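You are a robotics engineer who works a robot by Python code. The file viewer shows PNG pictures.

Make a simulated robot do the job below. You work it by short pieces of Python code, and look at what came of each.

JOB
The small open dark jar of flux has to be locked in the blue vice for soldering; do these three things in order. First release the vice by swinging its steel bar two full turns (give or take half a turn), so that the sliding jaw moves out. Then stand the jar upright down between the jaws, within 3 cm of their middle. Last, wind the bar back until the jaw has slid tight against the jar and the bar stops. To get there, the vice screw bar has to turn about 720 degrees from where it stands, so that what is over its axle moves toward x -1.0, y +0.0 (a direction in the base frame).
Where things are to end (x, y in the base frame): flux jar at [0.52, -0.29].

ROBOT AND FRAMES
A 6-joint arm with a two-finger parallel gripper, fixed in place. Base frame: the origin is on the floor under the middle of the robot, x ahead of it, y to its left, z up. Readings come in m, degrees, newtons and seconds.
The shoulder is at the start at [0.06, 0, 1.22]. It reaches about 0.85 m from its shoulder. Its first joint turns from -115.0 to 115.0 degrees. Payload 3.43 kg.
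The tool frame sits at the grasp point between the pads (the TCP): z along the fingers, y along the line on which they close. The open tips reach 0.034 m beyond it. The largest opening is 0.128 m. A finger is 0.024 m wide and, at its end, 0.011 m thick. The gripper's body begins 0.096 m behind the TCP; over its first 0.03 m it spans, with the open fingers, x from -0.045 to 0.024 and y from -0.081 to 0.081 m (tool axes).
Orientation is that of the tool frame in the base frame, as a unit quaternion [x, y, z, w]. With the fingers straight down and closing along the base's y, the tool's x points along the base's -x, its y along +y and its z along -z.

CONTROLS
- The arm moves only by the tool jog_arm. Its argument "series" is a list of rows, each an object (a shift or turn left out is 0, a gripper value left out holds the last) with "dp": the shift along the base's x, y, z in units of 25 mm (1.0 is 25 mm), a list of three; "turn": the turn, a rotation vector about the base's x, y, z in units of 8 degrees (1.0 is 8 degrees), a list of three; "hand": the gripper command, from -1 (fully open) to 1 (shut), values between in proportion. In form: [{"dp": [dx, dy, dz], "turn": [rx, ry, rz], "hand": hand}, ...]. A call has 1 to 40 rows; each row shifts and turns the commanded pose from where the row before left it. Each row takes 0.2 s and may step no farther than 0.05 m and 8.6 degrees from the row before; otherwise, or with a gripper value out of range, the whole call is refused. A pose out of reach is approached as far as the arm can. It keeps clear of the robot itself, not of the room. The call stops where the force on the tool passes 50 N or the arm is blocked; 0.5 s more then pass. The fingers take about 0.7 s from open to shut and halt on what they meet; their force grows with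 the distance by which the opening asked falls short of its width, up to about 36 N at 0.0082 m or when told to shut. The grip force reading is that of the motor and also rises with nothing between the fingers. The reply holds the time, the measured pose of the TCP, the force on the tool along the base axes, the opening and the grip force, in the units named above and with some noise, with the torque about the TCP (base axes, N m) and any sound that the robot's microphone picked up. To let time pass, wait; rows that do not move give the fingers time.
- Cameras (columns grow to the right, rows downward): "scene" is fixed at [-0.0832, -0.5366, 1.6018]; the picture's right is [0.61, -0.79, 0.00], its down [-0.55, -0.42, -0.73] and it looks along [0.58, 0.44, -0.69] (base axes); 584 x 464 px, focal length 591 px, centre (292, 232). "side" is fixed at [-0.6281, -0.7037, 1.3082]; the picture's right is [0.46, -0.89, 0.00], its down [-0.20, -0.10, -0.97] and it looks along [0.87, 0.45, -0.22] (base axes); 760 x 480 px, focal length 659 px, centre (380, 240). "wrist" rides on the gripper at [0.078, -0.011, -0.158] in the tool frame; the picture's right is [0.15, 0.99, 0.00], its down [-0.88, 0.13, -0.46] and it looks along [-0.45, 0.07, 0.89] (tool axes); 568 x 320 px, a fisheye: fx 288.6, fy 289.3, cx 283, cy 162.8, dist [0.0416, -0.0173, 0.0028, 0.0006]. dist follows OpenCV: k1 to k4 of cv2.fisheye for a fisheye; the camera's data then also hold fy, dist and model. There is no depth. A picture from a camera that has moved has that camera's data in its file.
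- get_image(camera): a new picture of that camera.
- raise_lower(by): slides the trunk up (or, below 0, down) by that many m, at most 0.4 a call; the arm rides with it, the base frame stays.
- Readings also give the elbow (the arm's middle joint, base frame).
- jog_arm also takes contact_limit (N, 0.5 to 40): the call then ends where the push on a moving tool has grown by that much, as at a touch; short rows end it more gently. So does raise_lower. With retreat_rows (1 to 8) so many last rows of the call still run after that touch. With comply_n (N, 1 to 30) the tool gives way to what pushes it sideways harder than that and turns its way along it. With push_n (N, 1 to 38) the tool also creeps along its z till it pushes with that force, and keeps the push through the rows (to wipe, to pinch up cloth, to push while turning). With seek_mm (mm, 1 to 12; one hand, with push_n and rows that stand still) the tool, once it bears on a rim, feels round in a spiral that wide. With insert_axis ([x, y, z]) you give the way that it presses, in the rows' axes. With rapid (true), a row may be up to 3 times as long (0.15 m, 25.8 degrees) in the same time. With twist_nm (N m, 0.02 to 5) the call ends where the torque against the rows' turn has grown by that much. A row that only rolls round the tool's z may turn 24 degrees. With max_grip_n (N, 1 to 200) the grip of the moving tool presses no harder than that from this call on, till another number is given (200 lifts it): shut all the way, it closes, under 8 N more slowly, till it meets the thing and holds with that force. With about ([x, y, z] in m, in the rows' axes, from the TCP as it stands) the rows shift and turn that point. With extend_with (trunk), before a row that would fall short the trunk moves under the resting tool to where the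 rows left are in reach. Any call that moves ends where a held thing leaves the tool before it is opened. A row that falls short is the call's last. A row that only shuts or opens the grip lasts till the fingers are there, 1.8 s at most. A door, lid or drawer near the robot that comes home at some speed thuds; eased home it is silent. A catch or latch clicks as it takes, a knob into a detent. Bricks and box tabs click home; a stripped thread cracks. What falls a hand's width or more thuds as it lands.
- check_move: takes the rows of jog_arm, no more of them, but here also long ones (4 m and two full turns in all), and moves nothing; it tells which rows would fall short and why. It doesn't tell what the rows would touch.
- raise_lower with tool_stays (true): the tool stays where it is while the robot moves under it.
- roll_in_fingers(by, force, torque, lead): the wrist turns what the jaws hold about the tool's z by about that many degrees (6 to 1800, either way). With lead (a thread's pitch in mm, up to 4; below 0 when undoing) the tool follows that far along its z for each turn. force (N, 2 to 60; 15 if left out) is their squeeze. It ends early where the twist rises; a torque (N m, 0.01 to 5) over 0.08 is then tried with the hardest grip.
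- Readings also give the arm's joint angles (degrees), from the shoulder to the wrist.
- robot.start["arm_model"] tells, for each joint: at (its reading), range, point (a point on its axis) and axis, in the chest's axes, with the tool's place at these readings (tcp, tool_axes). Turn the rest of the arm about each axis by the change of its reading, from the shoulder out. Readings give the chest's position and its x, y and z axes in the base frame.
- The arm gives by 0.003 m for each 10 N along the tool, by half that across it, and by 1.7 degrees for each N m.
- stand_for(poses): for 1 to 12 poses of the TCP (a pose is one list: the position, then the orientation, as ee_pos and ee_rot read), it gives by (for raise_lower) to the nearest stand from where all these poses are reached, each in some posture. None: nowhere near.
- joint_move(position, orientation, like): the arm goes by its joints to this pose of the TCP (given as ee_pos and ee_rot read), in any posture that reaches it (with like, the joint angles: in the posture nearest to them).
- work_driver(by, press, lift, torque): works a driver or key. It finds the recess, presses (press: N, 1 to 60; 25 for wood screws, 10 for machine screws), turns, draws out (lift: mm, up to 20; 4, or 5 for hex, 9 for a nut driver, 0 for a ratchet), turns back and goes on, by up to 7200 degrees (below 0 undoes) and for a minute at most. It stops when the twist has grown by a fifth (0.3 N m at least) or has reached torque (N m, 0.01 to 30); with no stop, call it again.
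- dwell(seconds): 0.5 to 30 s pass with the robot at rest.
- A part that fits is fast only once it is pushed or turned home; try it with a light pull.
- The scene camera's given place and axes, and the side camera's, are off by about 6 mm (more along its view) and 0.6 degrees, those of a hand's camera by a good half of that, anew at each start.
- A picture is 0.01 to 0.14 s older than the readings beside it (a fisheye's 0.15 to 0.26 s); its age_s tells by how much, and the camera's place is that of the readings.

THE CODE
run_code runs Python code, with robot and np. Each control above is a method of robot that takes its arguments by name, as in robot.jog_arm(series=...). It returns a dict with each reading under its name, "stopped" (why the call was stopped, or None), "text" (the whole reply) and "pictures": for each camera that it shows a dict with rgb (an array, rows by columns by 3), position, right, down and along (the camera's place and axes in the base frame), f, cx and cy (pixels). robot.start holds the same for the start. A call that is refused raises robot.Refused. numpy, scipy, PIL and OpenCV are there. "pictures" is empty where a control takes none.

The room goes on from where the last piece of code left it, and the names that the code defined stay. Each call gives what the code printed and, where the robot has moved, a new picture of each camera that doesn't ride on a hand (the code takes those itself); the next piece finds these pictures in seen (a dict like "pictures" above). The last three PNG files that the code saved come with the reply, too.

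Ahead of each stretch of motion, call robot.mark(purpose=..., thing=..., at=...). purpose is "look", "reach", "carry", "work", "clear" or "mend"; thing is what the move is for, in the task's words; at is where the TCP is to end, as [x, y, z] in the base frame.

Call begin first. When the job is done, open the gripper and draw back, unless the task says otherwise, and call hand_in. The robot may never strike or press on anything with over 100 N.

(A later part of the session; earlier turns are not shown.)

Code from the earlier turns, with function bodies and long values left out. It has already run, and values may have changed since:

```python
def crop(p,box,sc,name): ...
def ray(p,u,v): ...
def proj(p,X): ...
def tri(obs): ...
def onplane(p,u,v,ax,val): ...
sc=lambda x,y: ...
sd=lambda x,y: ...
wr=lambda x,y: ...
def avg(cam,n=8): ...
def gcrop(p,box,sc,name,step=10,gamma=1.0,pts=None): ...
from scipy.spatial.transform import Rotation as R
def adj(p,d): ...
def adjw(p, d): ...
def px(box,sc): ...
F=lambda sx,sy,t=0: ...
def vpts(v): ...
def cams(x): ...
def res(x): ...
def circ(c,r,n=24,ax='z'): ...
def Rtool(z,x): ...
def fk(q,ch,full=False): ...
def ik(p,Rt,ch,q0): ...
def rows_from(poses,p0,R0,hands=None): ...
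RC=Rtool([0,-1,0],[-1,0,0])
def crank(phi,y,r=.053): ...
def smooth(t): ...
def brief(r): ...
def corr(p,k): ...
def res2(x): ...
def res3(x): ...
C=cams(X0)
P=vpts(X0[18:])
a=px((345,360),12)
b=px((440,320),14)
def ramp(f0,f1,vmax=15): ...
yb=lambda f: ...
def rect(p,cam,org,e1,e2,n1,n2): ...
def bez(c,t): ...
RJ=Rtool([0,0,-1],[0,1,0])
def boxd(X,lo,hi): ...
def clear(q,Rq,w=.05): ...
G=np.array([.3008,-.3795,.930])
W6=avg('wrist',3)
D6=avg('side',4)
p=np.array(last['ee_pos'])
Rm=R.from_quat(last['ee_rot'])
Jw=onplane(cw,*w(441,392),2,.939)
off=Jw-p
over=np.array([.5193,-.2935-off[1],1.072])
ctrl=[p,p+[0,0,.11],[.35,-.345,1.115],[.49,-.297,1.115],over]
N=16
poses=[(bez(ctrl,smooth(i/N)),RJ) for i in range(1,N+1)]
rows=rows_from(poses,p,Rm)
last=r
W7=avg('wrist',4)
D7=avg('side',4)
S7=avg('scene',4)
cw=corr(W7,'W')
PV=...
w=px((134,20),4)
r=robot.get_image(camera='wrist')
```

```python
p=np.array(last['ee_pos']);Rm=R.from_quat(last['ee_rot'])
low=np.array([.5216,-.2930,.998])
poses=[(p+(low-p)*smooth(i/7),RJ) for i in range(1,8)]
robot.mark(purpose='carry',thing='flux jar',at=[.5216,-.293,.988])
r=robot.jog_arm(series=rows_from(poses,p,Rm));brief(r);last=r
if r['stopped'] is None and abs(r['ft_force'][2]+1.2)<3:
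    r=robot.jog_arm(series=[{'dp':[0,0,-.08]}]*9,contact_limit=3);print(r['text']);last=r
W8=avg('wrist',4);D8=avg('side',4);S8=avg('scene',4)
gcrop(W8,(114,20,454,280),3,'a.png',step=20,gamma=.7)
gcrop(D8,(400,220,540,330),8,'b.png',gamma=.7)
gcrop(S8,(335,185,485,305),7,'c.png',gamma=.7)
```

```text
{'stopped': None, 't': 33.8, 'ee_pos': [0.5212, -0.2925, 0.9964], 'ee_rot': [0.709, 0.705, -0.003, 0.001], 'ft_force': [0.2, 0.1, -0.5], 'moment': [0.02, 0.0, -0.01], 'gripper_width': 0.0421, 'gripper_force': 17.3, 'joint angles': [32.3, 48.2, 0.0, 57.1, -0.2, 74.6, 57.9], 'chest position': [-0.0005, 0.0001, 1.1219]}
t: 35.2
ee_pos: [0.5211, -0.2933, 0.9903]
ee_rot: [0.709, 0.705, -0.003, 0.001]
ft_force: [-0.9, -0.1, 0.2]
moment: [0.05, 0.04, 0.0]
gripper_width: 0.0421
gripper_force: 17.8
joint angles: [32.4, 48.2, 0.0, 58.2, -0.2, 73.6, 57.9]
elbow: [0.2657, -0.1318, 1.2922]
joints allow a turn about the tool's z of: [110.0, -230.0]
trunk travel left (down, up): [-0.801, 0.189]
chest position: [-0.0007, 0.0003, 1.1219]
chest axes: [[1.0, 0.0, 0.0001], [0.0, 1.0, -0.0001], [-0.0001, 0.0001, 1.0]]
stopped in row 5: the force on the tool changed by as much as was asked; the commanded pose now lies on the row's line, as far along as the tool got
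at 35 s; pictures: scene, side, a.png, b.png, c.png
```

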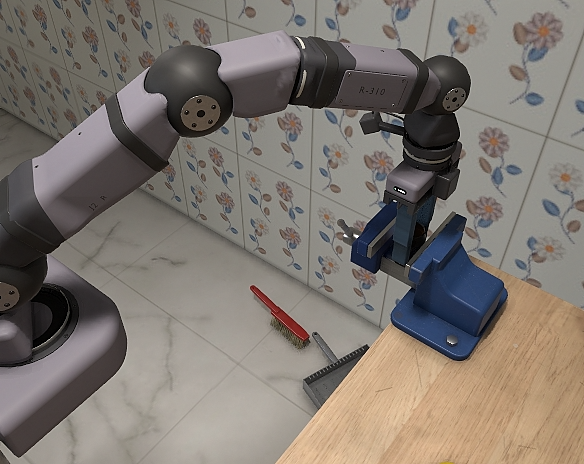

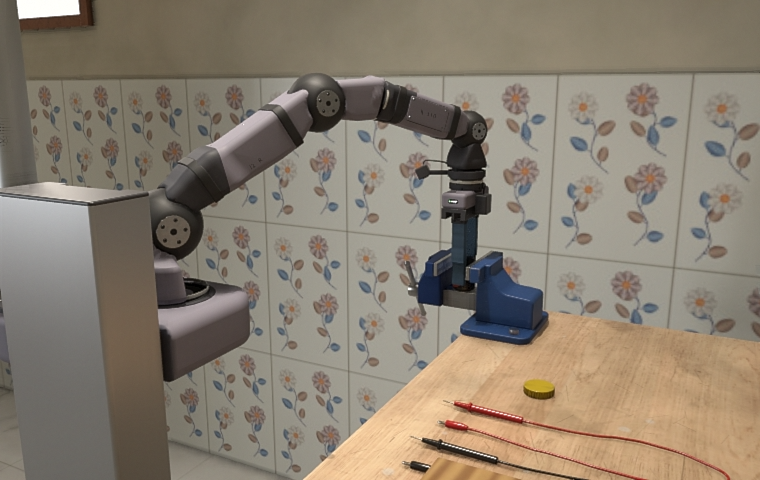

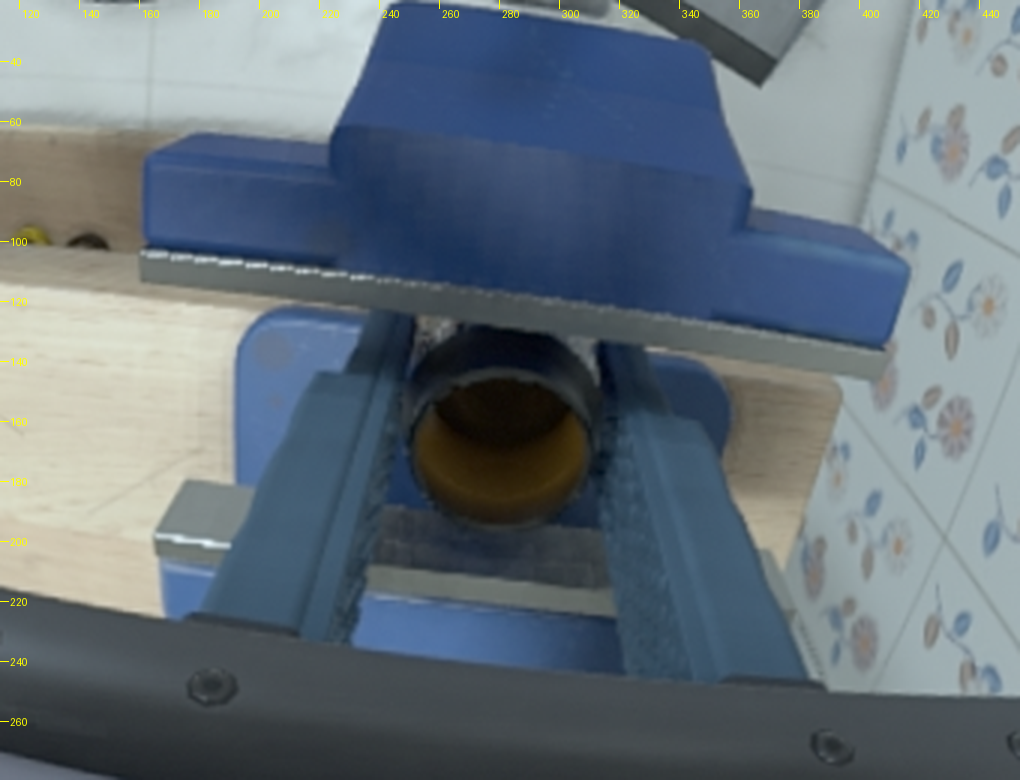

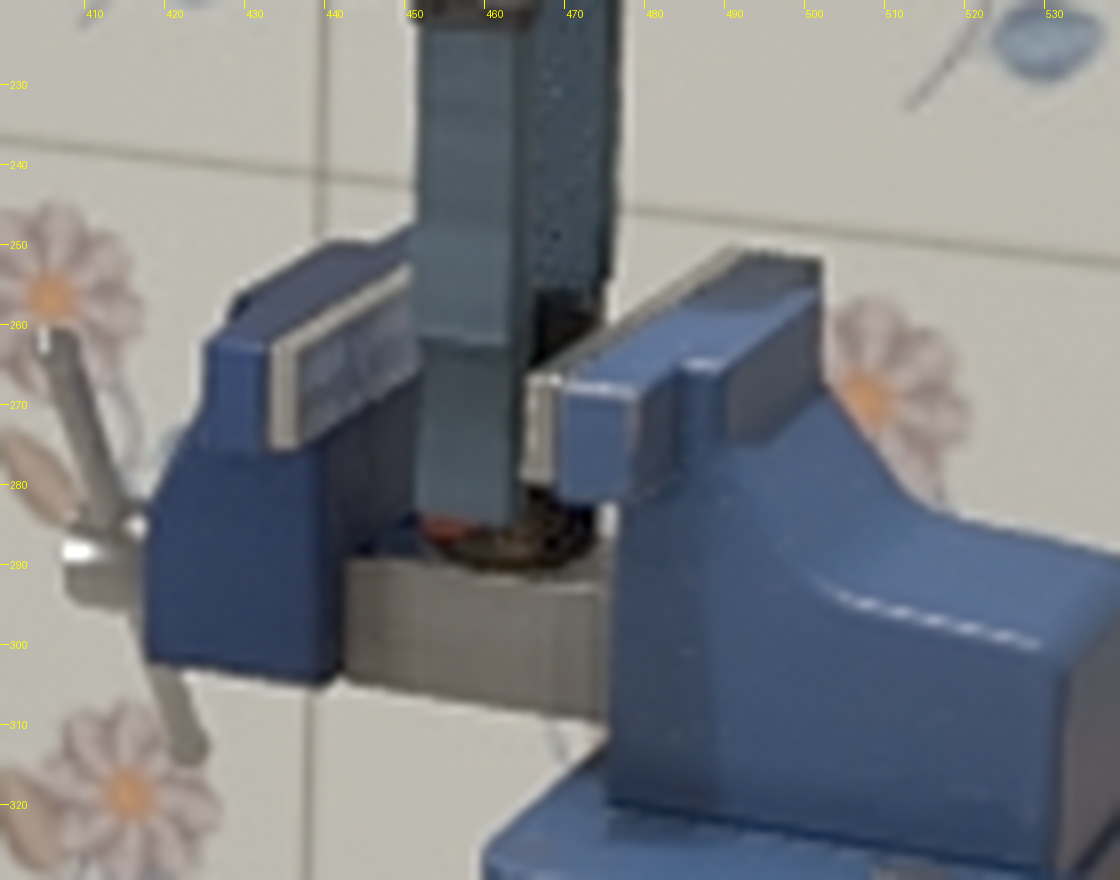

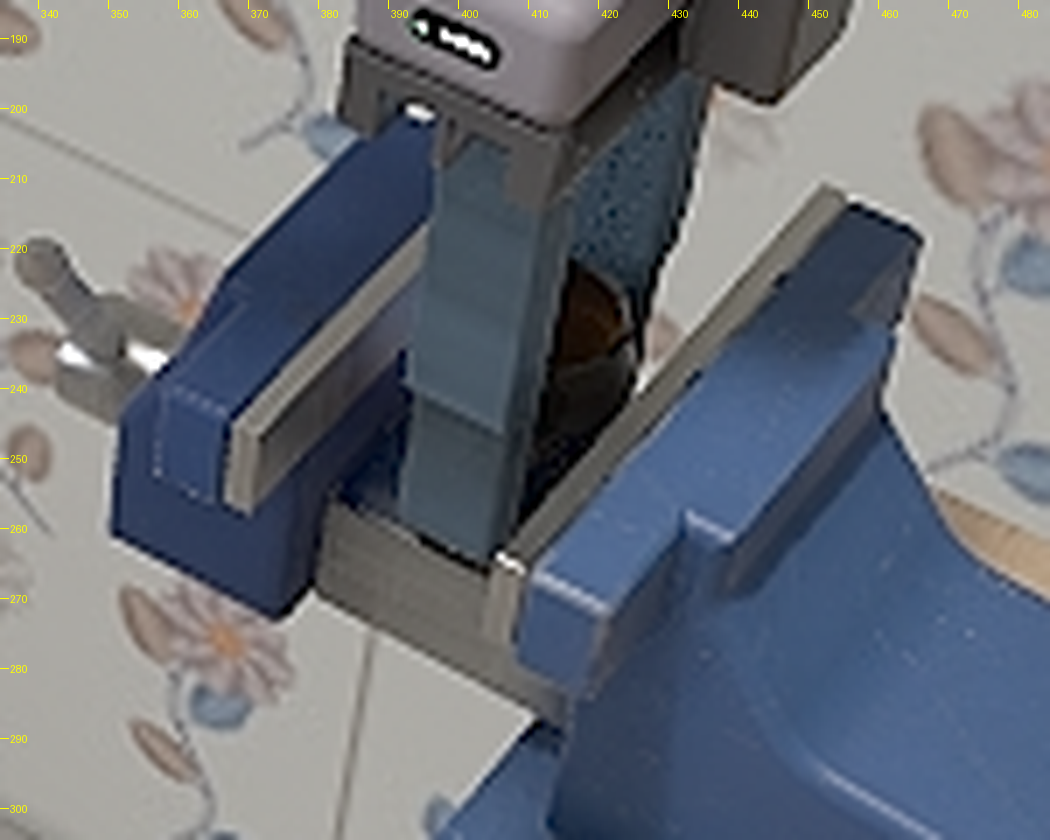

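```python
p=np.array(last['ee_pos']);Rm=R.from_quat(last['ee_rot'])
up=p+[0,0,.068]
rows1=[{'hand':-0.1}]+rows_from([(p+(up-p)*t,Rm) for t in (.08,.3,.62,1.0)],p,Rm)
H=np.array([0.5208,-0.2040,0.9292])
ytop=-0.1815+0.0122   # TCP y with the jaw out by two turns
preT=crank(72,ytop+.035)
ctrl=[up,up+[0,.03,.07],[.47,-.06,1.08],preT]
N=18;rv=(RC*RJ.inv()).as_rotvec()
poses=[];hands=[]
for i in range(1,N+1):
    u=i/N;t=.5*smooth(u)+.5*(1-(1-u)**1.6);tr=smooth(u)*.35+.65*u
    poses.append((bez(ctrl,t),R.from_rotvec(rv*tr)*RJ));hands.append(min(1,-.1+1.1*i/6))
rows2=rows_from(poses,up,Rm,hands)
print(max(np.linalg.norm(x['dp'])*.025 for x in rows2),max(np.linalg.norm(x['turn'])*8 for x in rows2))
cl=[round(float(clear(q,Rq,.05 if i<8 else .012)),3) for i,(q,Rq) in enumerate(poses)];print(cl)
ck=robot.check_move(series=rows1+rows2);print(ck['text'])
if min(cl)>.012 and 'every row' in ck['text']:
    robot.mark(purpose='clear',thing='flux jar',at=[float(v) for v in up])
    r=robot.jog_arm(series=rows1);brief(r);last=r
    W9=robot.get_image(camera='wrist')['pictures']['wrist']
    gcrop(W9,(134,20,434,260),3,'a.png',step=20,gamma=.7)
    if r['stopped'] is None:
        robot.mark(purpose='reach',thing='vice screw bar',at=[float(v) for v in crank(72,ytop)])
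        r=robot.jog_arm(series=rows_from(poses,np.array(r['ee_pos']),R.from_quat(r['ee_rot']),hands));print(r['text']);last=r
        W10=avg('wrist',3);D10=avg('side',6);S10=avg('scene',6)
        gcrop(D10,(370,220,540,330),7,'b.png',gamma=.7)
        gcrop(S10,(305,185,485,305),6,'c.png',gamma=.7)
```

```text
0.02229241175860452 7.818930041152275
[0.024, 0.029, 0.033, 0.034, 0.033, 0.03, 0.023, 0.02, 0.031, 0.027, 0.025, 0.026, 0.024, 0.023, 0.02, 0.016, 0.013, 0.012]
every row is in reach
at 35 s; pictures: scene, side
```

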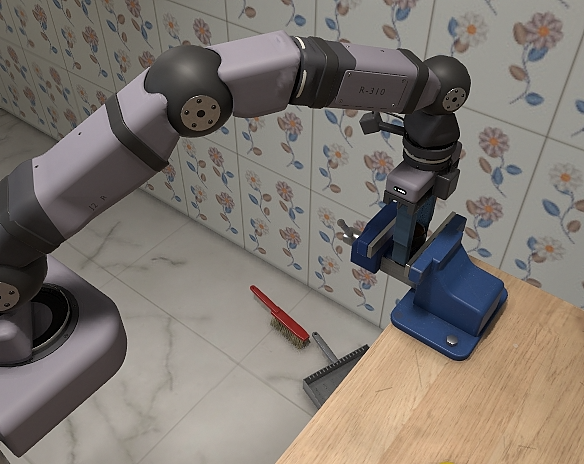

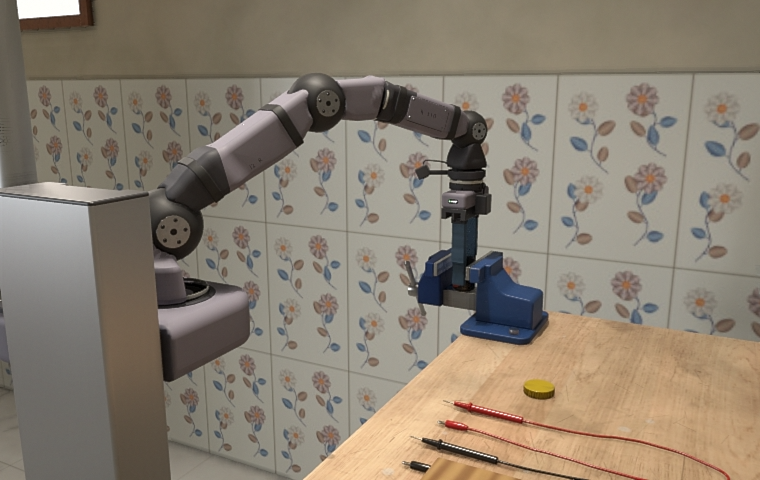

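```python
robot.mark(purpose='clear',thing='flux jar',at=[float(v) for v in up])
r=robot.jog_arm(series=rows1);brief(r);last=r
W9=robot.get_image(camera='wrist')['pictures']['wrist']
gcrop(W9,(134,20,434,260),3,'a.png',step=20,gamma=.7)
if r['stopped'] is None and r['gripper_width']>.06:
    robot.mark(purpose='reach',thing='vice screw bar',at=[float(v) for v in crank(72,ytop)])
    r=robot.jog_arm(series=rows_from(poses,up,Rm,hands));print(r['text']);last=r
    W10=avg('wrist',3);D10=avg('side',6);S10=avg('scene',6)
    gcrop(D10,(370,220,540,330),7,'b.png',gamma=.7)
    gcrop(S10,(305,185,485,305),6,'c.png',gamma=.7)
print(preT)
```

```text
{'stopped': None, 't': 37.0, 'ee_pos': [0.5209, -0.2971, 1.0598], 'ee_rot': [0.709, 0.705, -0.002, 0.002], 'ft_force': [0.1, 0.7, 0.1], 'moment': [-0.02, 0.03, -0.02], 'gripper_width': 0.0703, 'gripper_force': 0.0, 'joint angles': [32.8, 47.2, 0.0, 47.0, -0.2, 85.6, 57.5], 'chest position': [-0.0006, 0.0002, 1.1219]}
t: 41.0
ee_pos: [0.4688, -0.135, 0.9457]
ee_rot: [-0.002, 0.708, -0.706, 0.0]
ft_force: [-0.7, -0.2, 0.2]
moment: [0.03, 0.04, 0.02]
gripper_width: 0.0002
gripper_force: 16.7
joint angles: [-15.8, 64.5, 0.0, 94.5, -75.2, 95.4, 69.7]
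elbow: [0.3306, 0.0772, 1.2175]
joints allow a turn about the tool's z of: [100.0, -240.0]
trunk travel left (down, up): [-0.801, 0.189]
chest position: [-0.0005, 0.0002, 1.1219]
chest axes: [[1.0, 0.0, -0.0001], [0.0, 1.0, 0.0], [0.0001, 0.0, 1.0]]
[ 0.4704 -0.1343  0.9456]
at 41 s; pictures: scene, side, a.png, b.png, c.png
```

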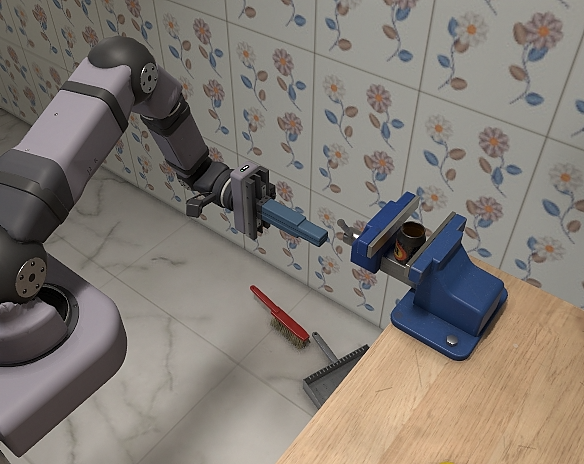

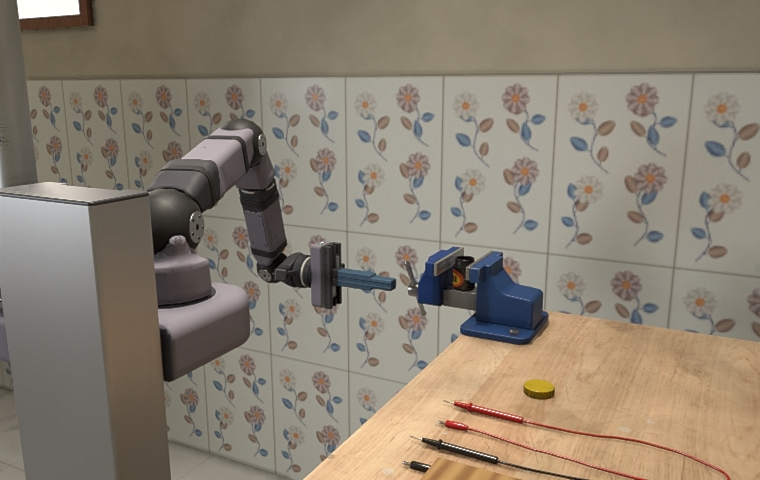

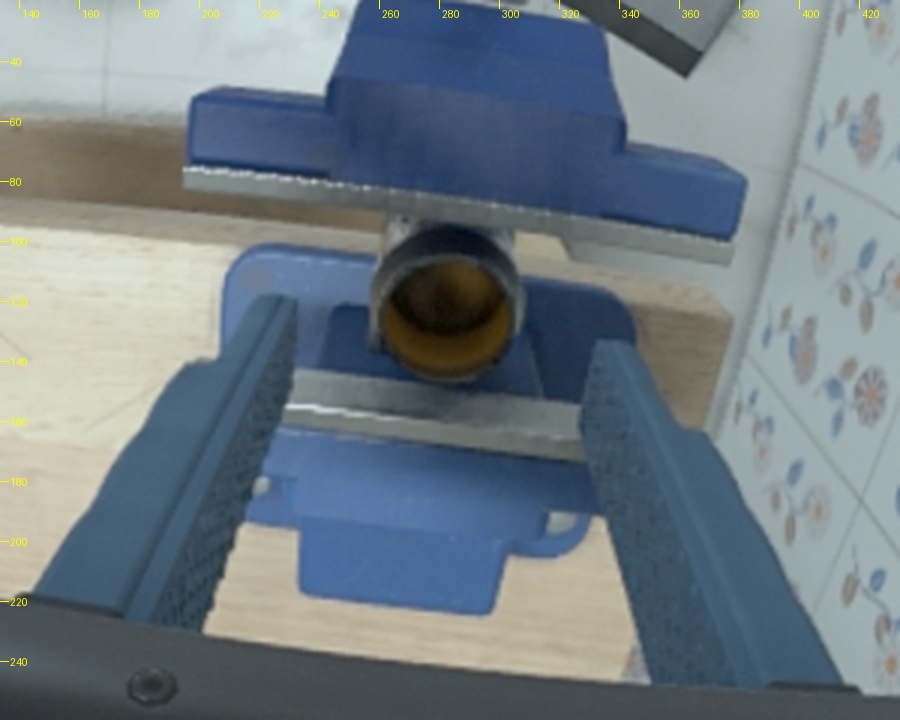

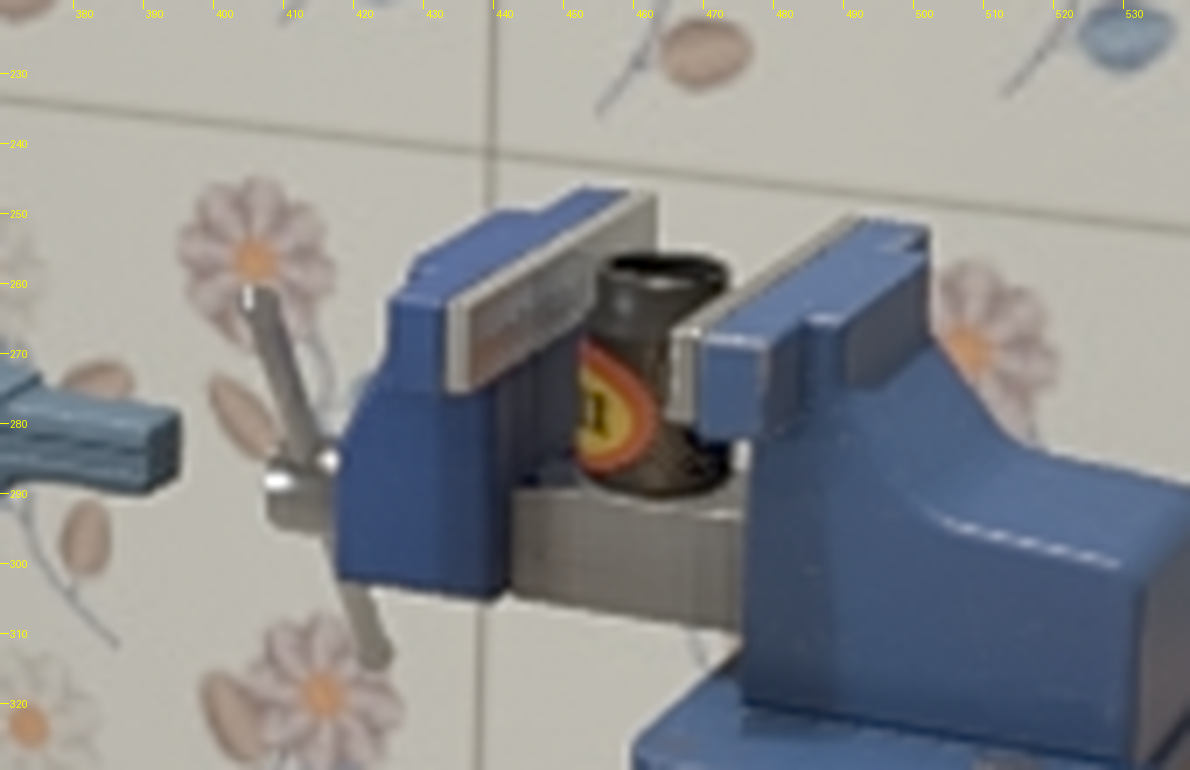

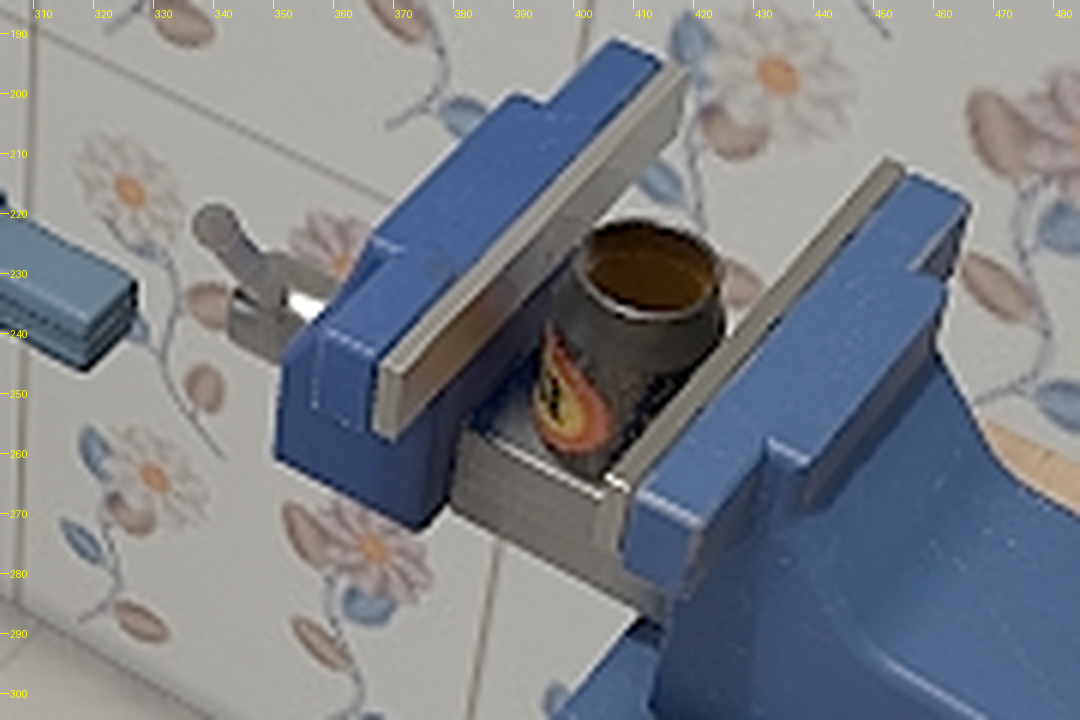

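```python
PITCH=.006
yt=lambda f:ytop-PITCH*max(0,53-f)/360
p=np.array(last['ee_pos']);Rm=R.from_quat(last['ee_rot'])
tgt=crank(70,ytop)
robot.mark(purpose='reach',thing='vice screw bar',at=[float(v) for v in tgt])
r=robot.jog_arm(series=rows_from([(p+(tgt-p)*t,RC) for t in (.2,.5,.8,1.0)],p,Rm));brief(r);last=r
if r['stopped'] is None and np.linalg.norm(r['ft_force'])<4:
    fs=ramp(70,-530,16);print(len(fs))
    poses=[(crank(f,yt(f)),RC) for f in fs]
    robot.mark(purpose='work',thing='vice screw bar',at=[float(v) for v in poses[-1][0]])
    r=robot.jog_arm(series=rows_from(poses,np.array(r['ee_pos']),R.from_quat(r['ee_rot'])));print(r['text']);last=r
    print(poses[-1][0])
W11=avg('wrist',3);D11=avg('side',6);S11=avg('scene',6)
gcrop(W11,(114,20,454,300),3,'a.png',step=20,gamma=.7)
gcrop(D11,(370,220,540,330),7,'b.png',gamma=.7)
gcrop(S11,(305,185,485,305),6,'c.png',gamma=.7)
```

```text
{'stopped': None, 't': 42.1, 'ee_pos': [0.4705, -0.1703, 0.9486], 'ee_rot': [0.0, 0.709, -0.705, 0.0], 'ft_force': [0.2, 0.1, -0.4], 'moment': [-0.01, -0.03, -0.02], 'gripper_width': 0.0002, 'gripper_force': 16.1, 'joint angles': [-11.2, 63.5, 0.0, 96.2, -79.4, 93.5, 70.1], 'chest position': [-0.0006, 0.0002, 1.1219]}
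40
t: 50.4
ee_pos: [0.5315, -0.1809, 0.8765]
ee_rot: [0.002, -0.705, 0.71, 0.0]
ft_force: [1.9, -0.2, -0.9]
moment: [0.03, 0.0, 0.05]
gripper_width: 0.0002
gripper_force: 16.1
joint angles: [-8.6, 82.9, 0.0, 68.3, -82.9, 94.3, 61.3]
elbow: [0.3531, 0.0482, 1.122]
joints allow a turn about the tool's z of: [110.0, -230.0]
trunk travel left (down, up): [-0.801, 0.189]
chest position: [-0.0004, 0.0002, 1.1218]
chest axes: [[1.0, 0.0, -0.0002], [0.0, 1.0, 0.0], [0.0002, 0.0, 1.0]]
[ 0.53  -0.179  0.877]
at 50 s; pictures: scene, side, a.png, b.png, c.png
```

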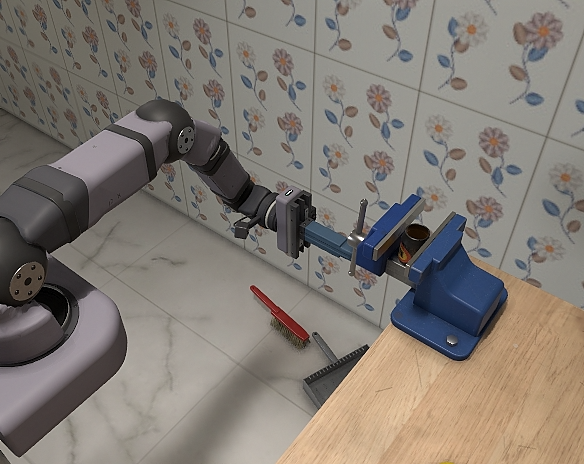

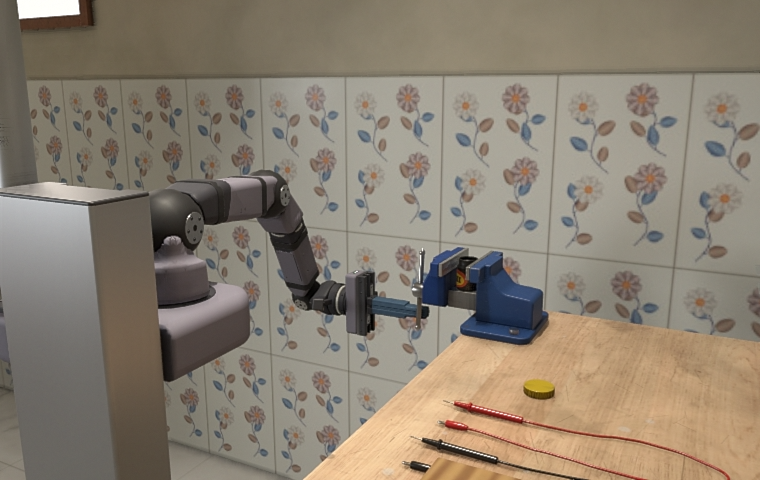

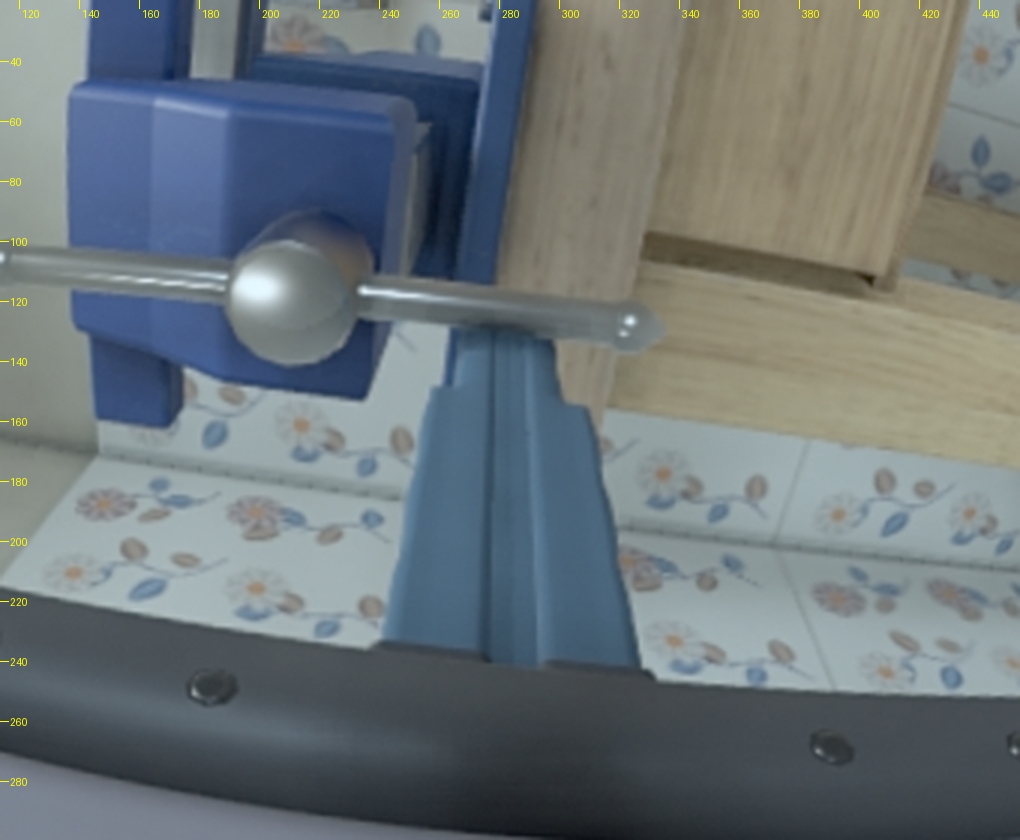

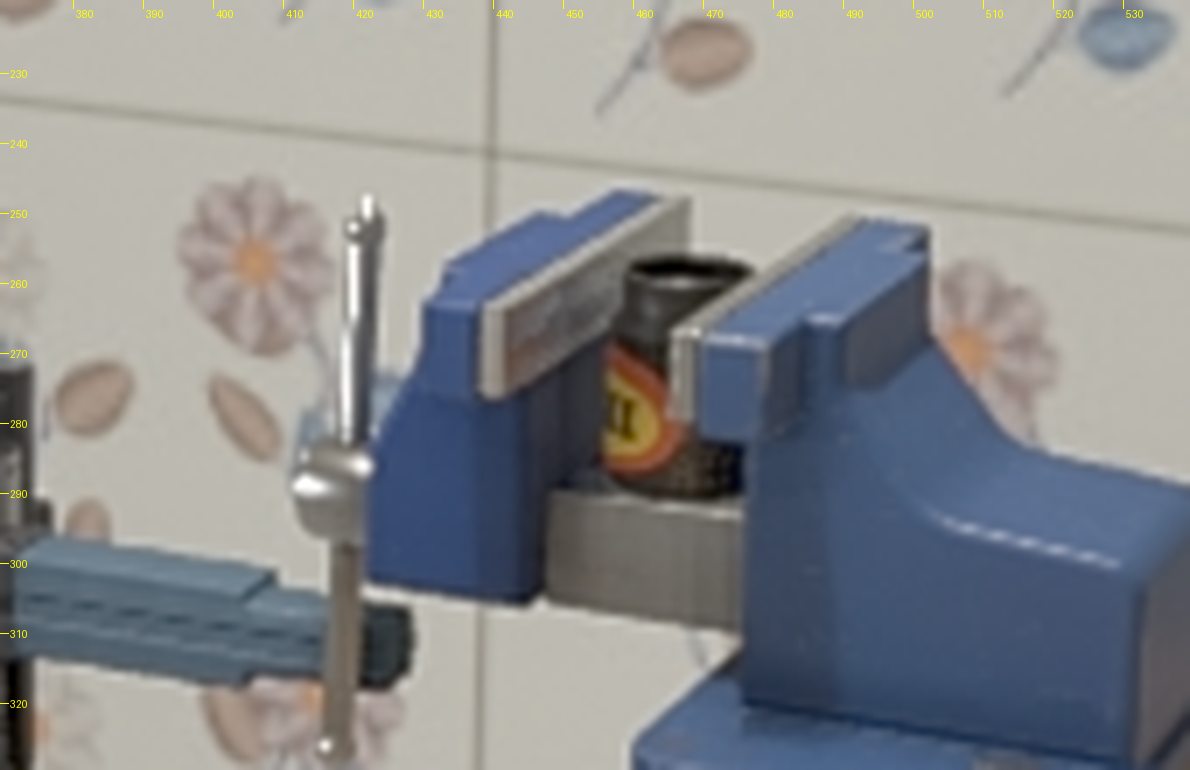

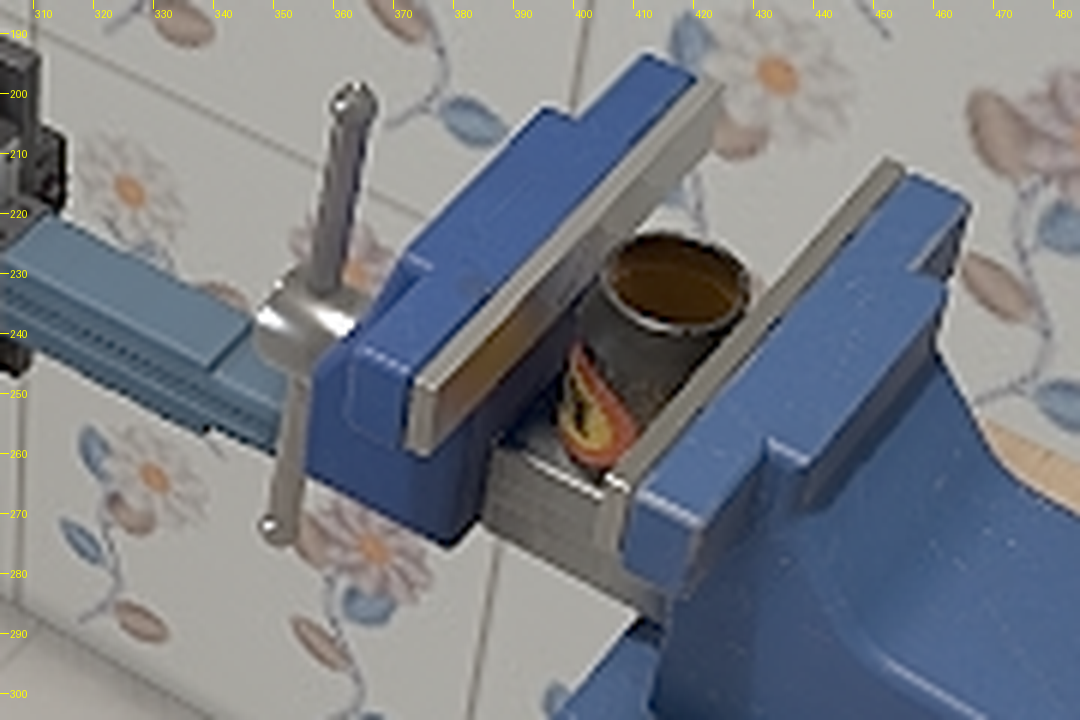

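```python
p=np.array(last['ee_pos']);Rm=R.from_quat(last['ee_rot'])
fs=np.arange(-540,-900,-10.)
poses=[(crank(f,yt(f)),RC) for f in fs]
robot.mark(purpose='work',thing='vice screw bar',at=[float(v) for v in crank(-790,yt(-790))])
r=robot.jog_arm(series=rows_from(poses,p,Rm),contact_limit=14);print(r['text']);last=r
def phi_of(p): return np.degrees(np.arctan2(-(p[0]-H[0]),p[2]-H[2]))
print(phi_of(r['ee_pos']))
W12=avg('wrist',3);D12=avg('side',6);S12=avg('scene',6)
gcrop(W12,(114,20,454,300),3,'a.png',step=20,gamma=.7)
gcrop(D12,(370,220,540,330),7,'b.png',gamma=.7)
gcrop(S12,(305,185,485,305),6,'c.png',gamma=.7)
```

```text
t: 62.7
ee_pos: [0.5708, -0.1851, 0.9094]
ee_rot: [-0.003, -0.701, 0.713, 0.0]
ft_force: [-0.1, -0.8, 3.9]
moment: [-0.09, 0.04, 0.0]
gripper_width: 0.0002
gripper_force: 16.3
joint angles: [-7.4, 83.3, 0.0, 58.2, -84.6, 95.3, 51.9]
elbow: [0.3547, 0.0383, 1.1211]
joints allow a turn about the tool's z of: [120.0, -220.0]
trunk travel left (down, up): [-0.802, 0.188]
chest position: [-0.0009, 0.0002, 1.1218]
chest axes: [[1.0, 0.0, 0.0003], [0.0, 1.0, 0.0], [-0.0003, 0.0, 1.0]]
stopped in row 32: the force on the tool changed by as much as was asked; the commanded pose now lies on the row's line, as far along as the tool got
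-111.60356573016026
at 63 s; pictures: scene, side, a.png, b.png, c.png
```

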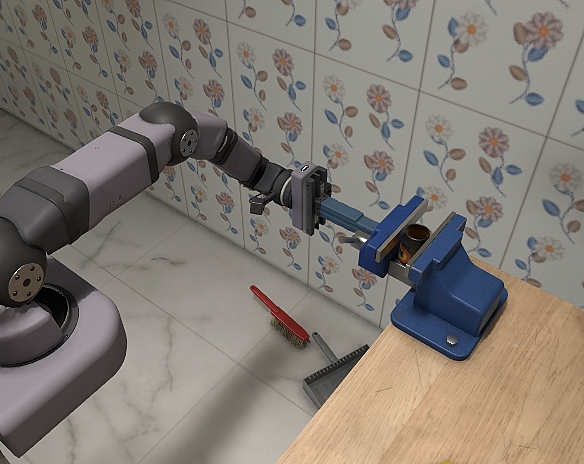

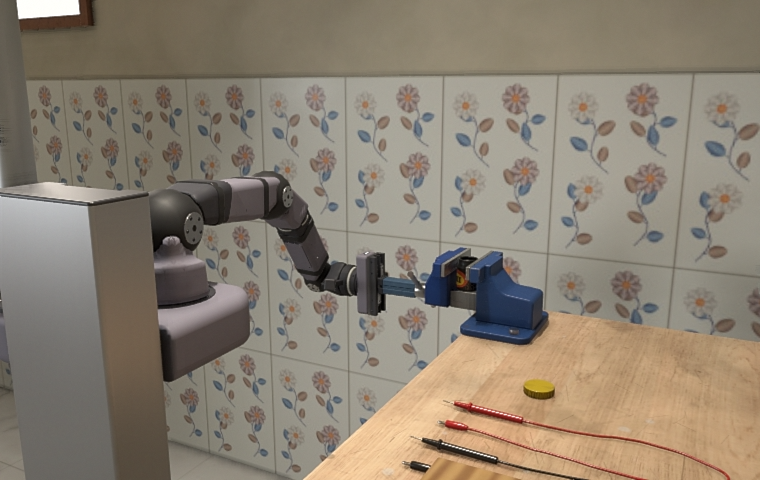

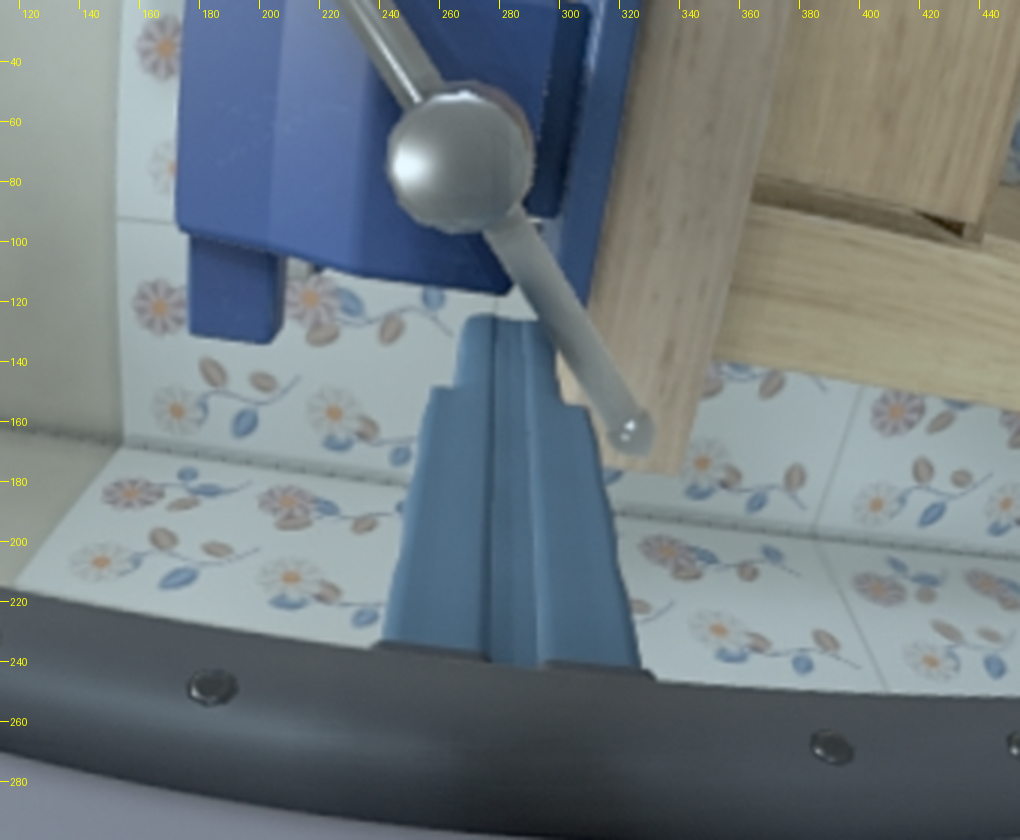

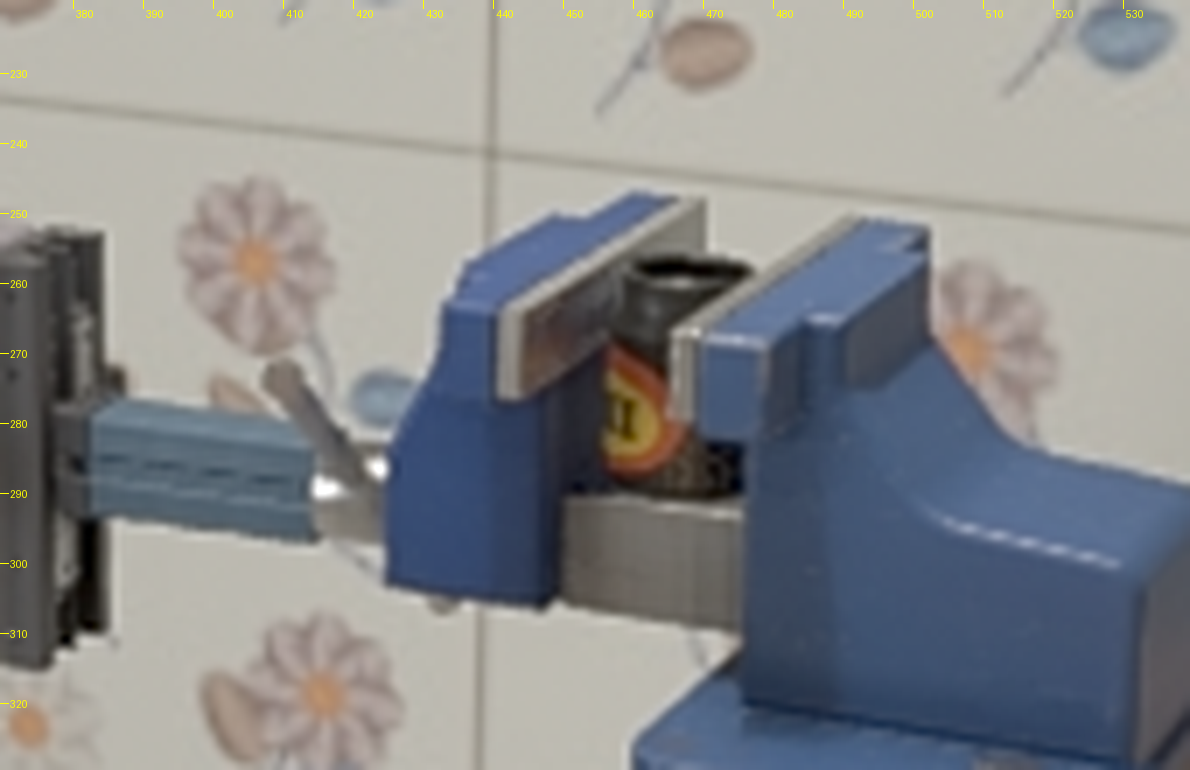

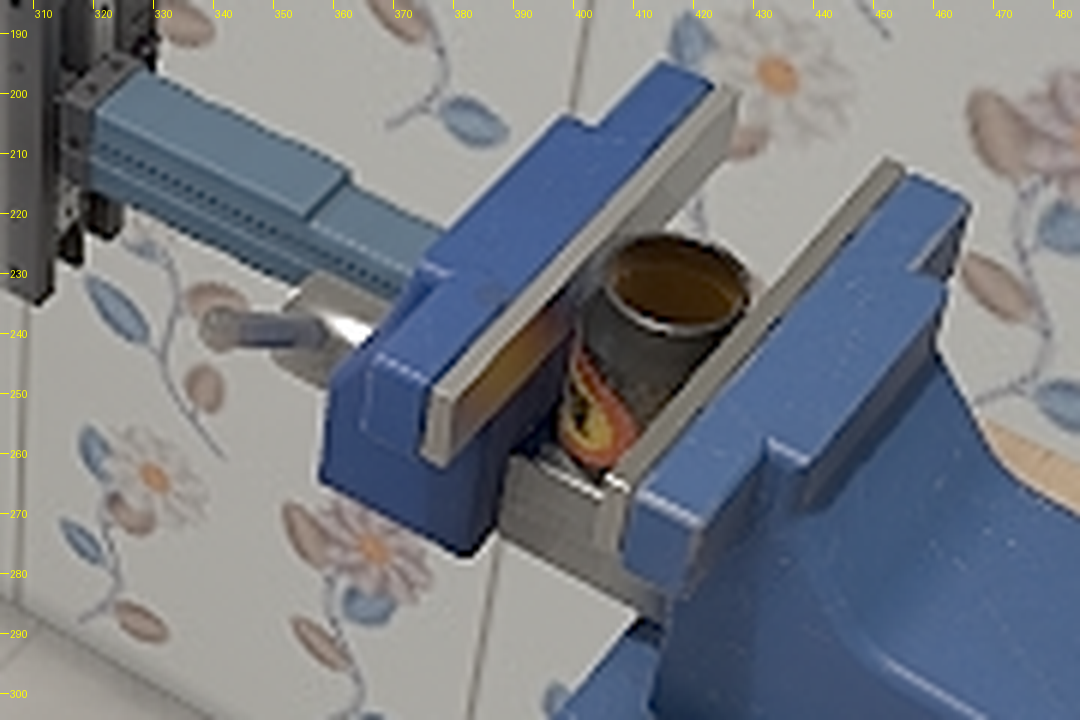

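```python
p=np.array(last['ee_pos']);Rm=R.from_quat(last['ee_rot'])
f0=phi_of(p)-720
fs=f0-1.5*np.arange(1,17)
d0=p-crank(f0,yt(f0))
poses=[(crank(f,yt(f))+d0,Rm) for f in fs]
robot.mark(purpose='work',thing='vice screw bar',at=[float(v) for v in poses[3][0]])
r=robot.jog_arm(series=rows_from(poses,p,Rm),contact_limit=16);print(r['text']);last=r
print(f0,phi_of(r['ee_pos'])-720)
W13=avg('wrist',3);D13=avg('side',6);S13=avg('scene',6)
gcrop(W13,(114,20,454,300),3,'a.png',step=20,gamma=.7)
gcrop(D13,(370,220,540,330),7,'b.png',gamma=.7)
gcrop(S13,(305,185,485,305),6,'c.png',gamma=.7)
```

```text
t: 65.5
ee_pos: [0.5701, -0.1851, 0.9075]
ee_rot: [0.0, -0.7, 0.714, -0.001]
ft_force: [-0.2, -0.3, 5.5]
moment: [-0.11, 0.05, 0.02]
gripper_width: 0.0002
gripper_force: 16.2
joint angles: [-7.4, 83.9, 0.0, 57.8, -85.0, 95.4, 52.0]
elbow: [0.3591, 0.0407, 1.1178]
joints allow a turn about the tool's z of: [120.0, -220.0]
trunk travel left (down, up): [-0.801, 0.189]
chest position: [-0.0012, 0.0003, 1.1218]
chest axes: [[1.0, 0.0, 0.0006], [0.0, 1.0, -0.0001], [-0.0006, 0.0001, 1.0]]
stopped in row 12: the force on the tool changed by as much as was asked; the commanded pose now lies on the row's line, as far along as the tool got
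-831.6035657301602 -833.7572834786145
at 66 s; pictures: scene, side, a.png, b.png, c.png
```

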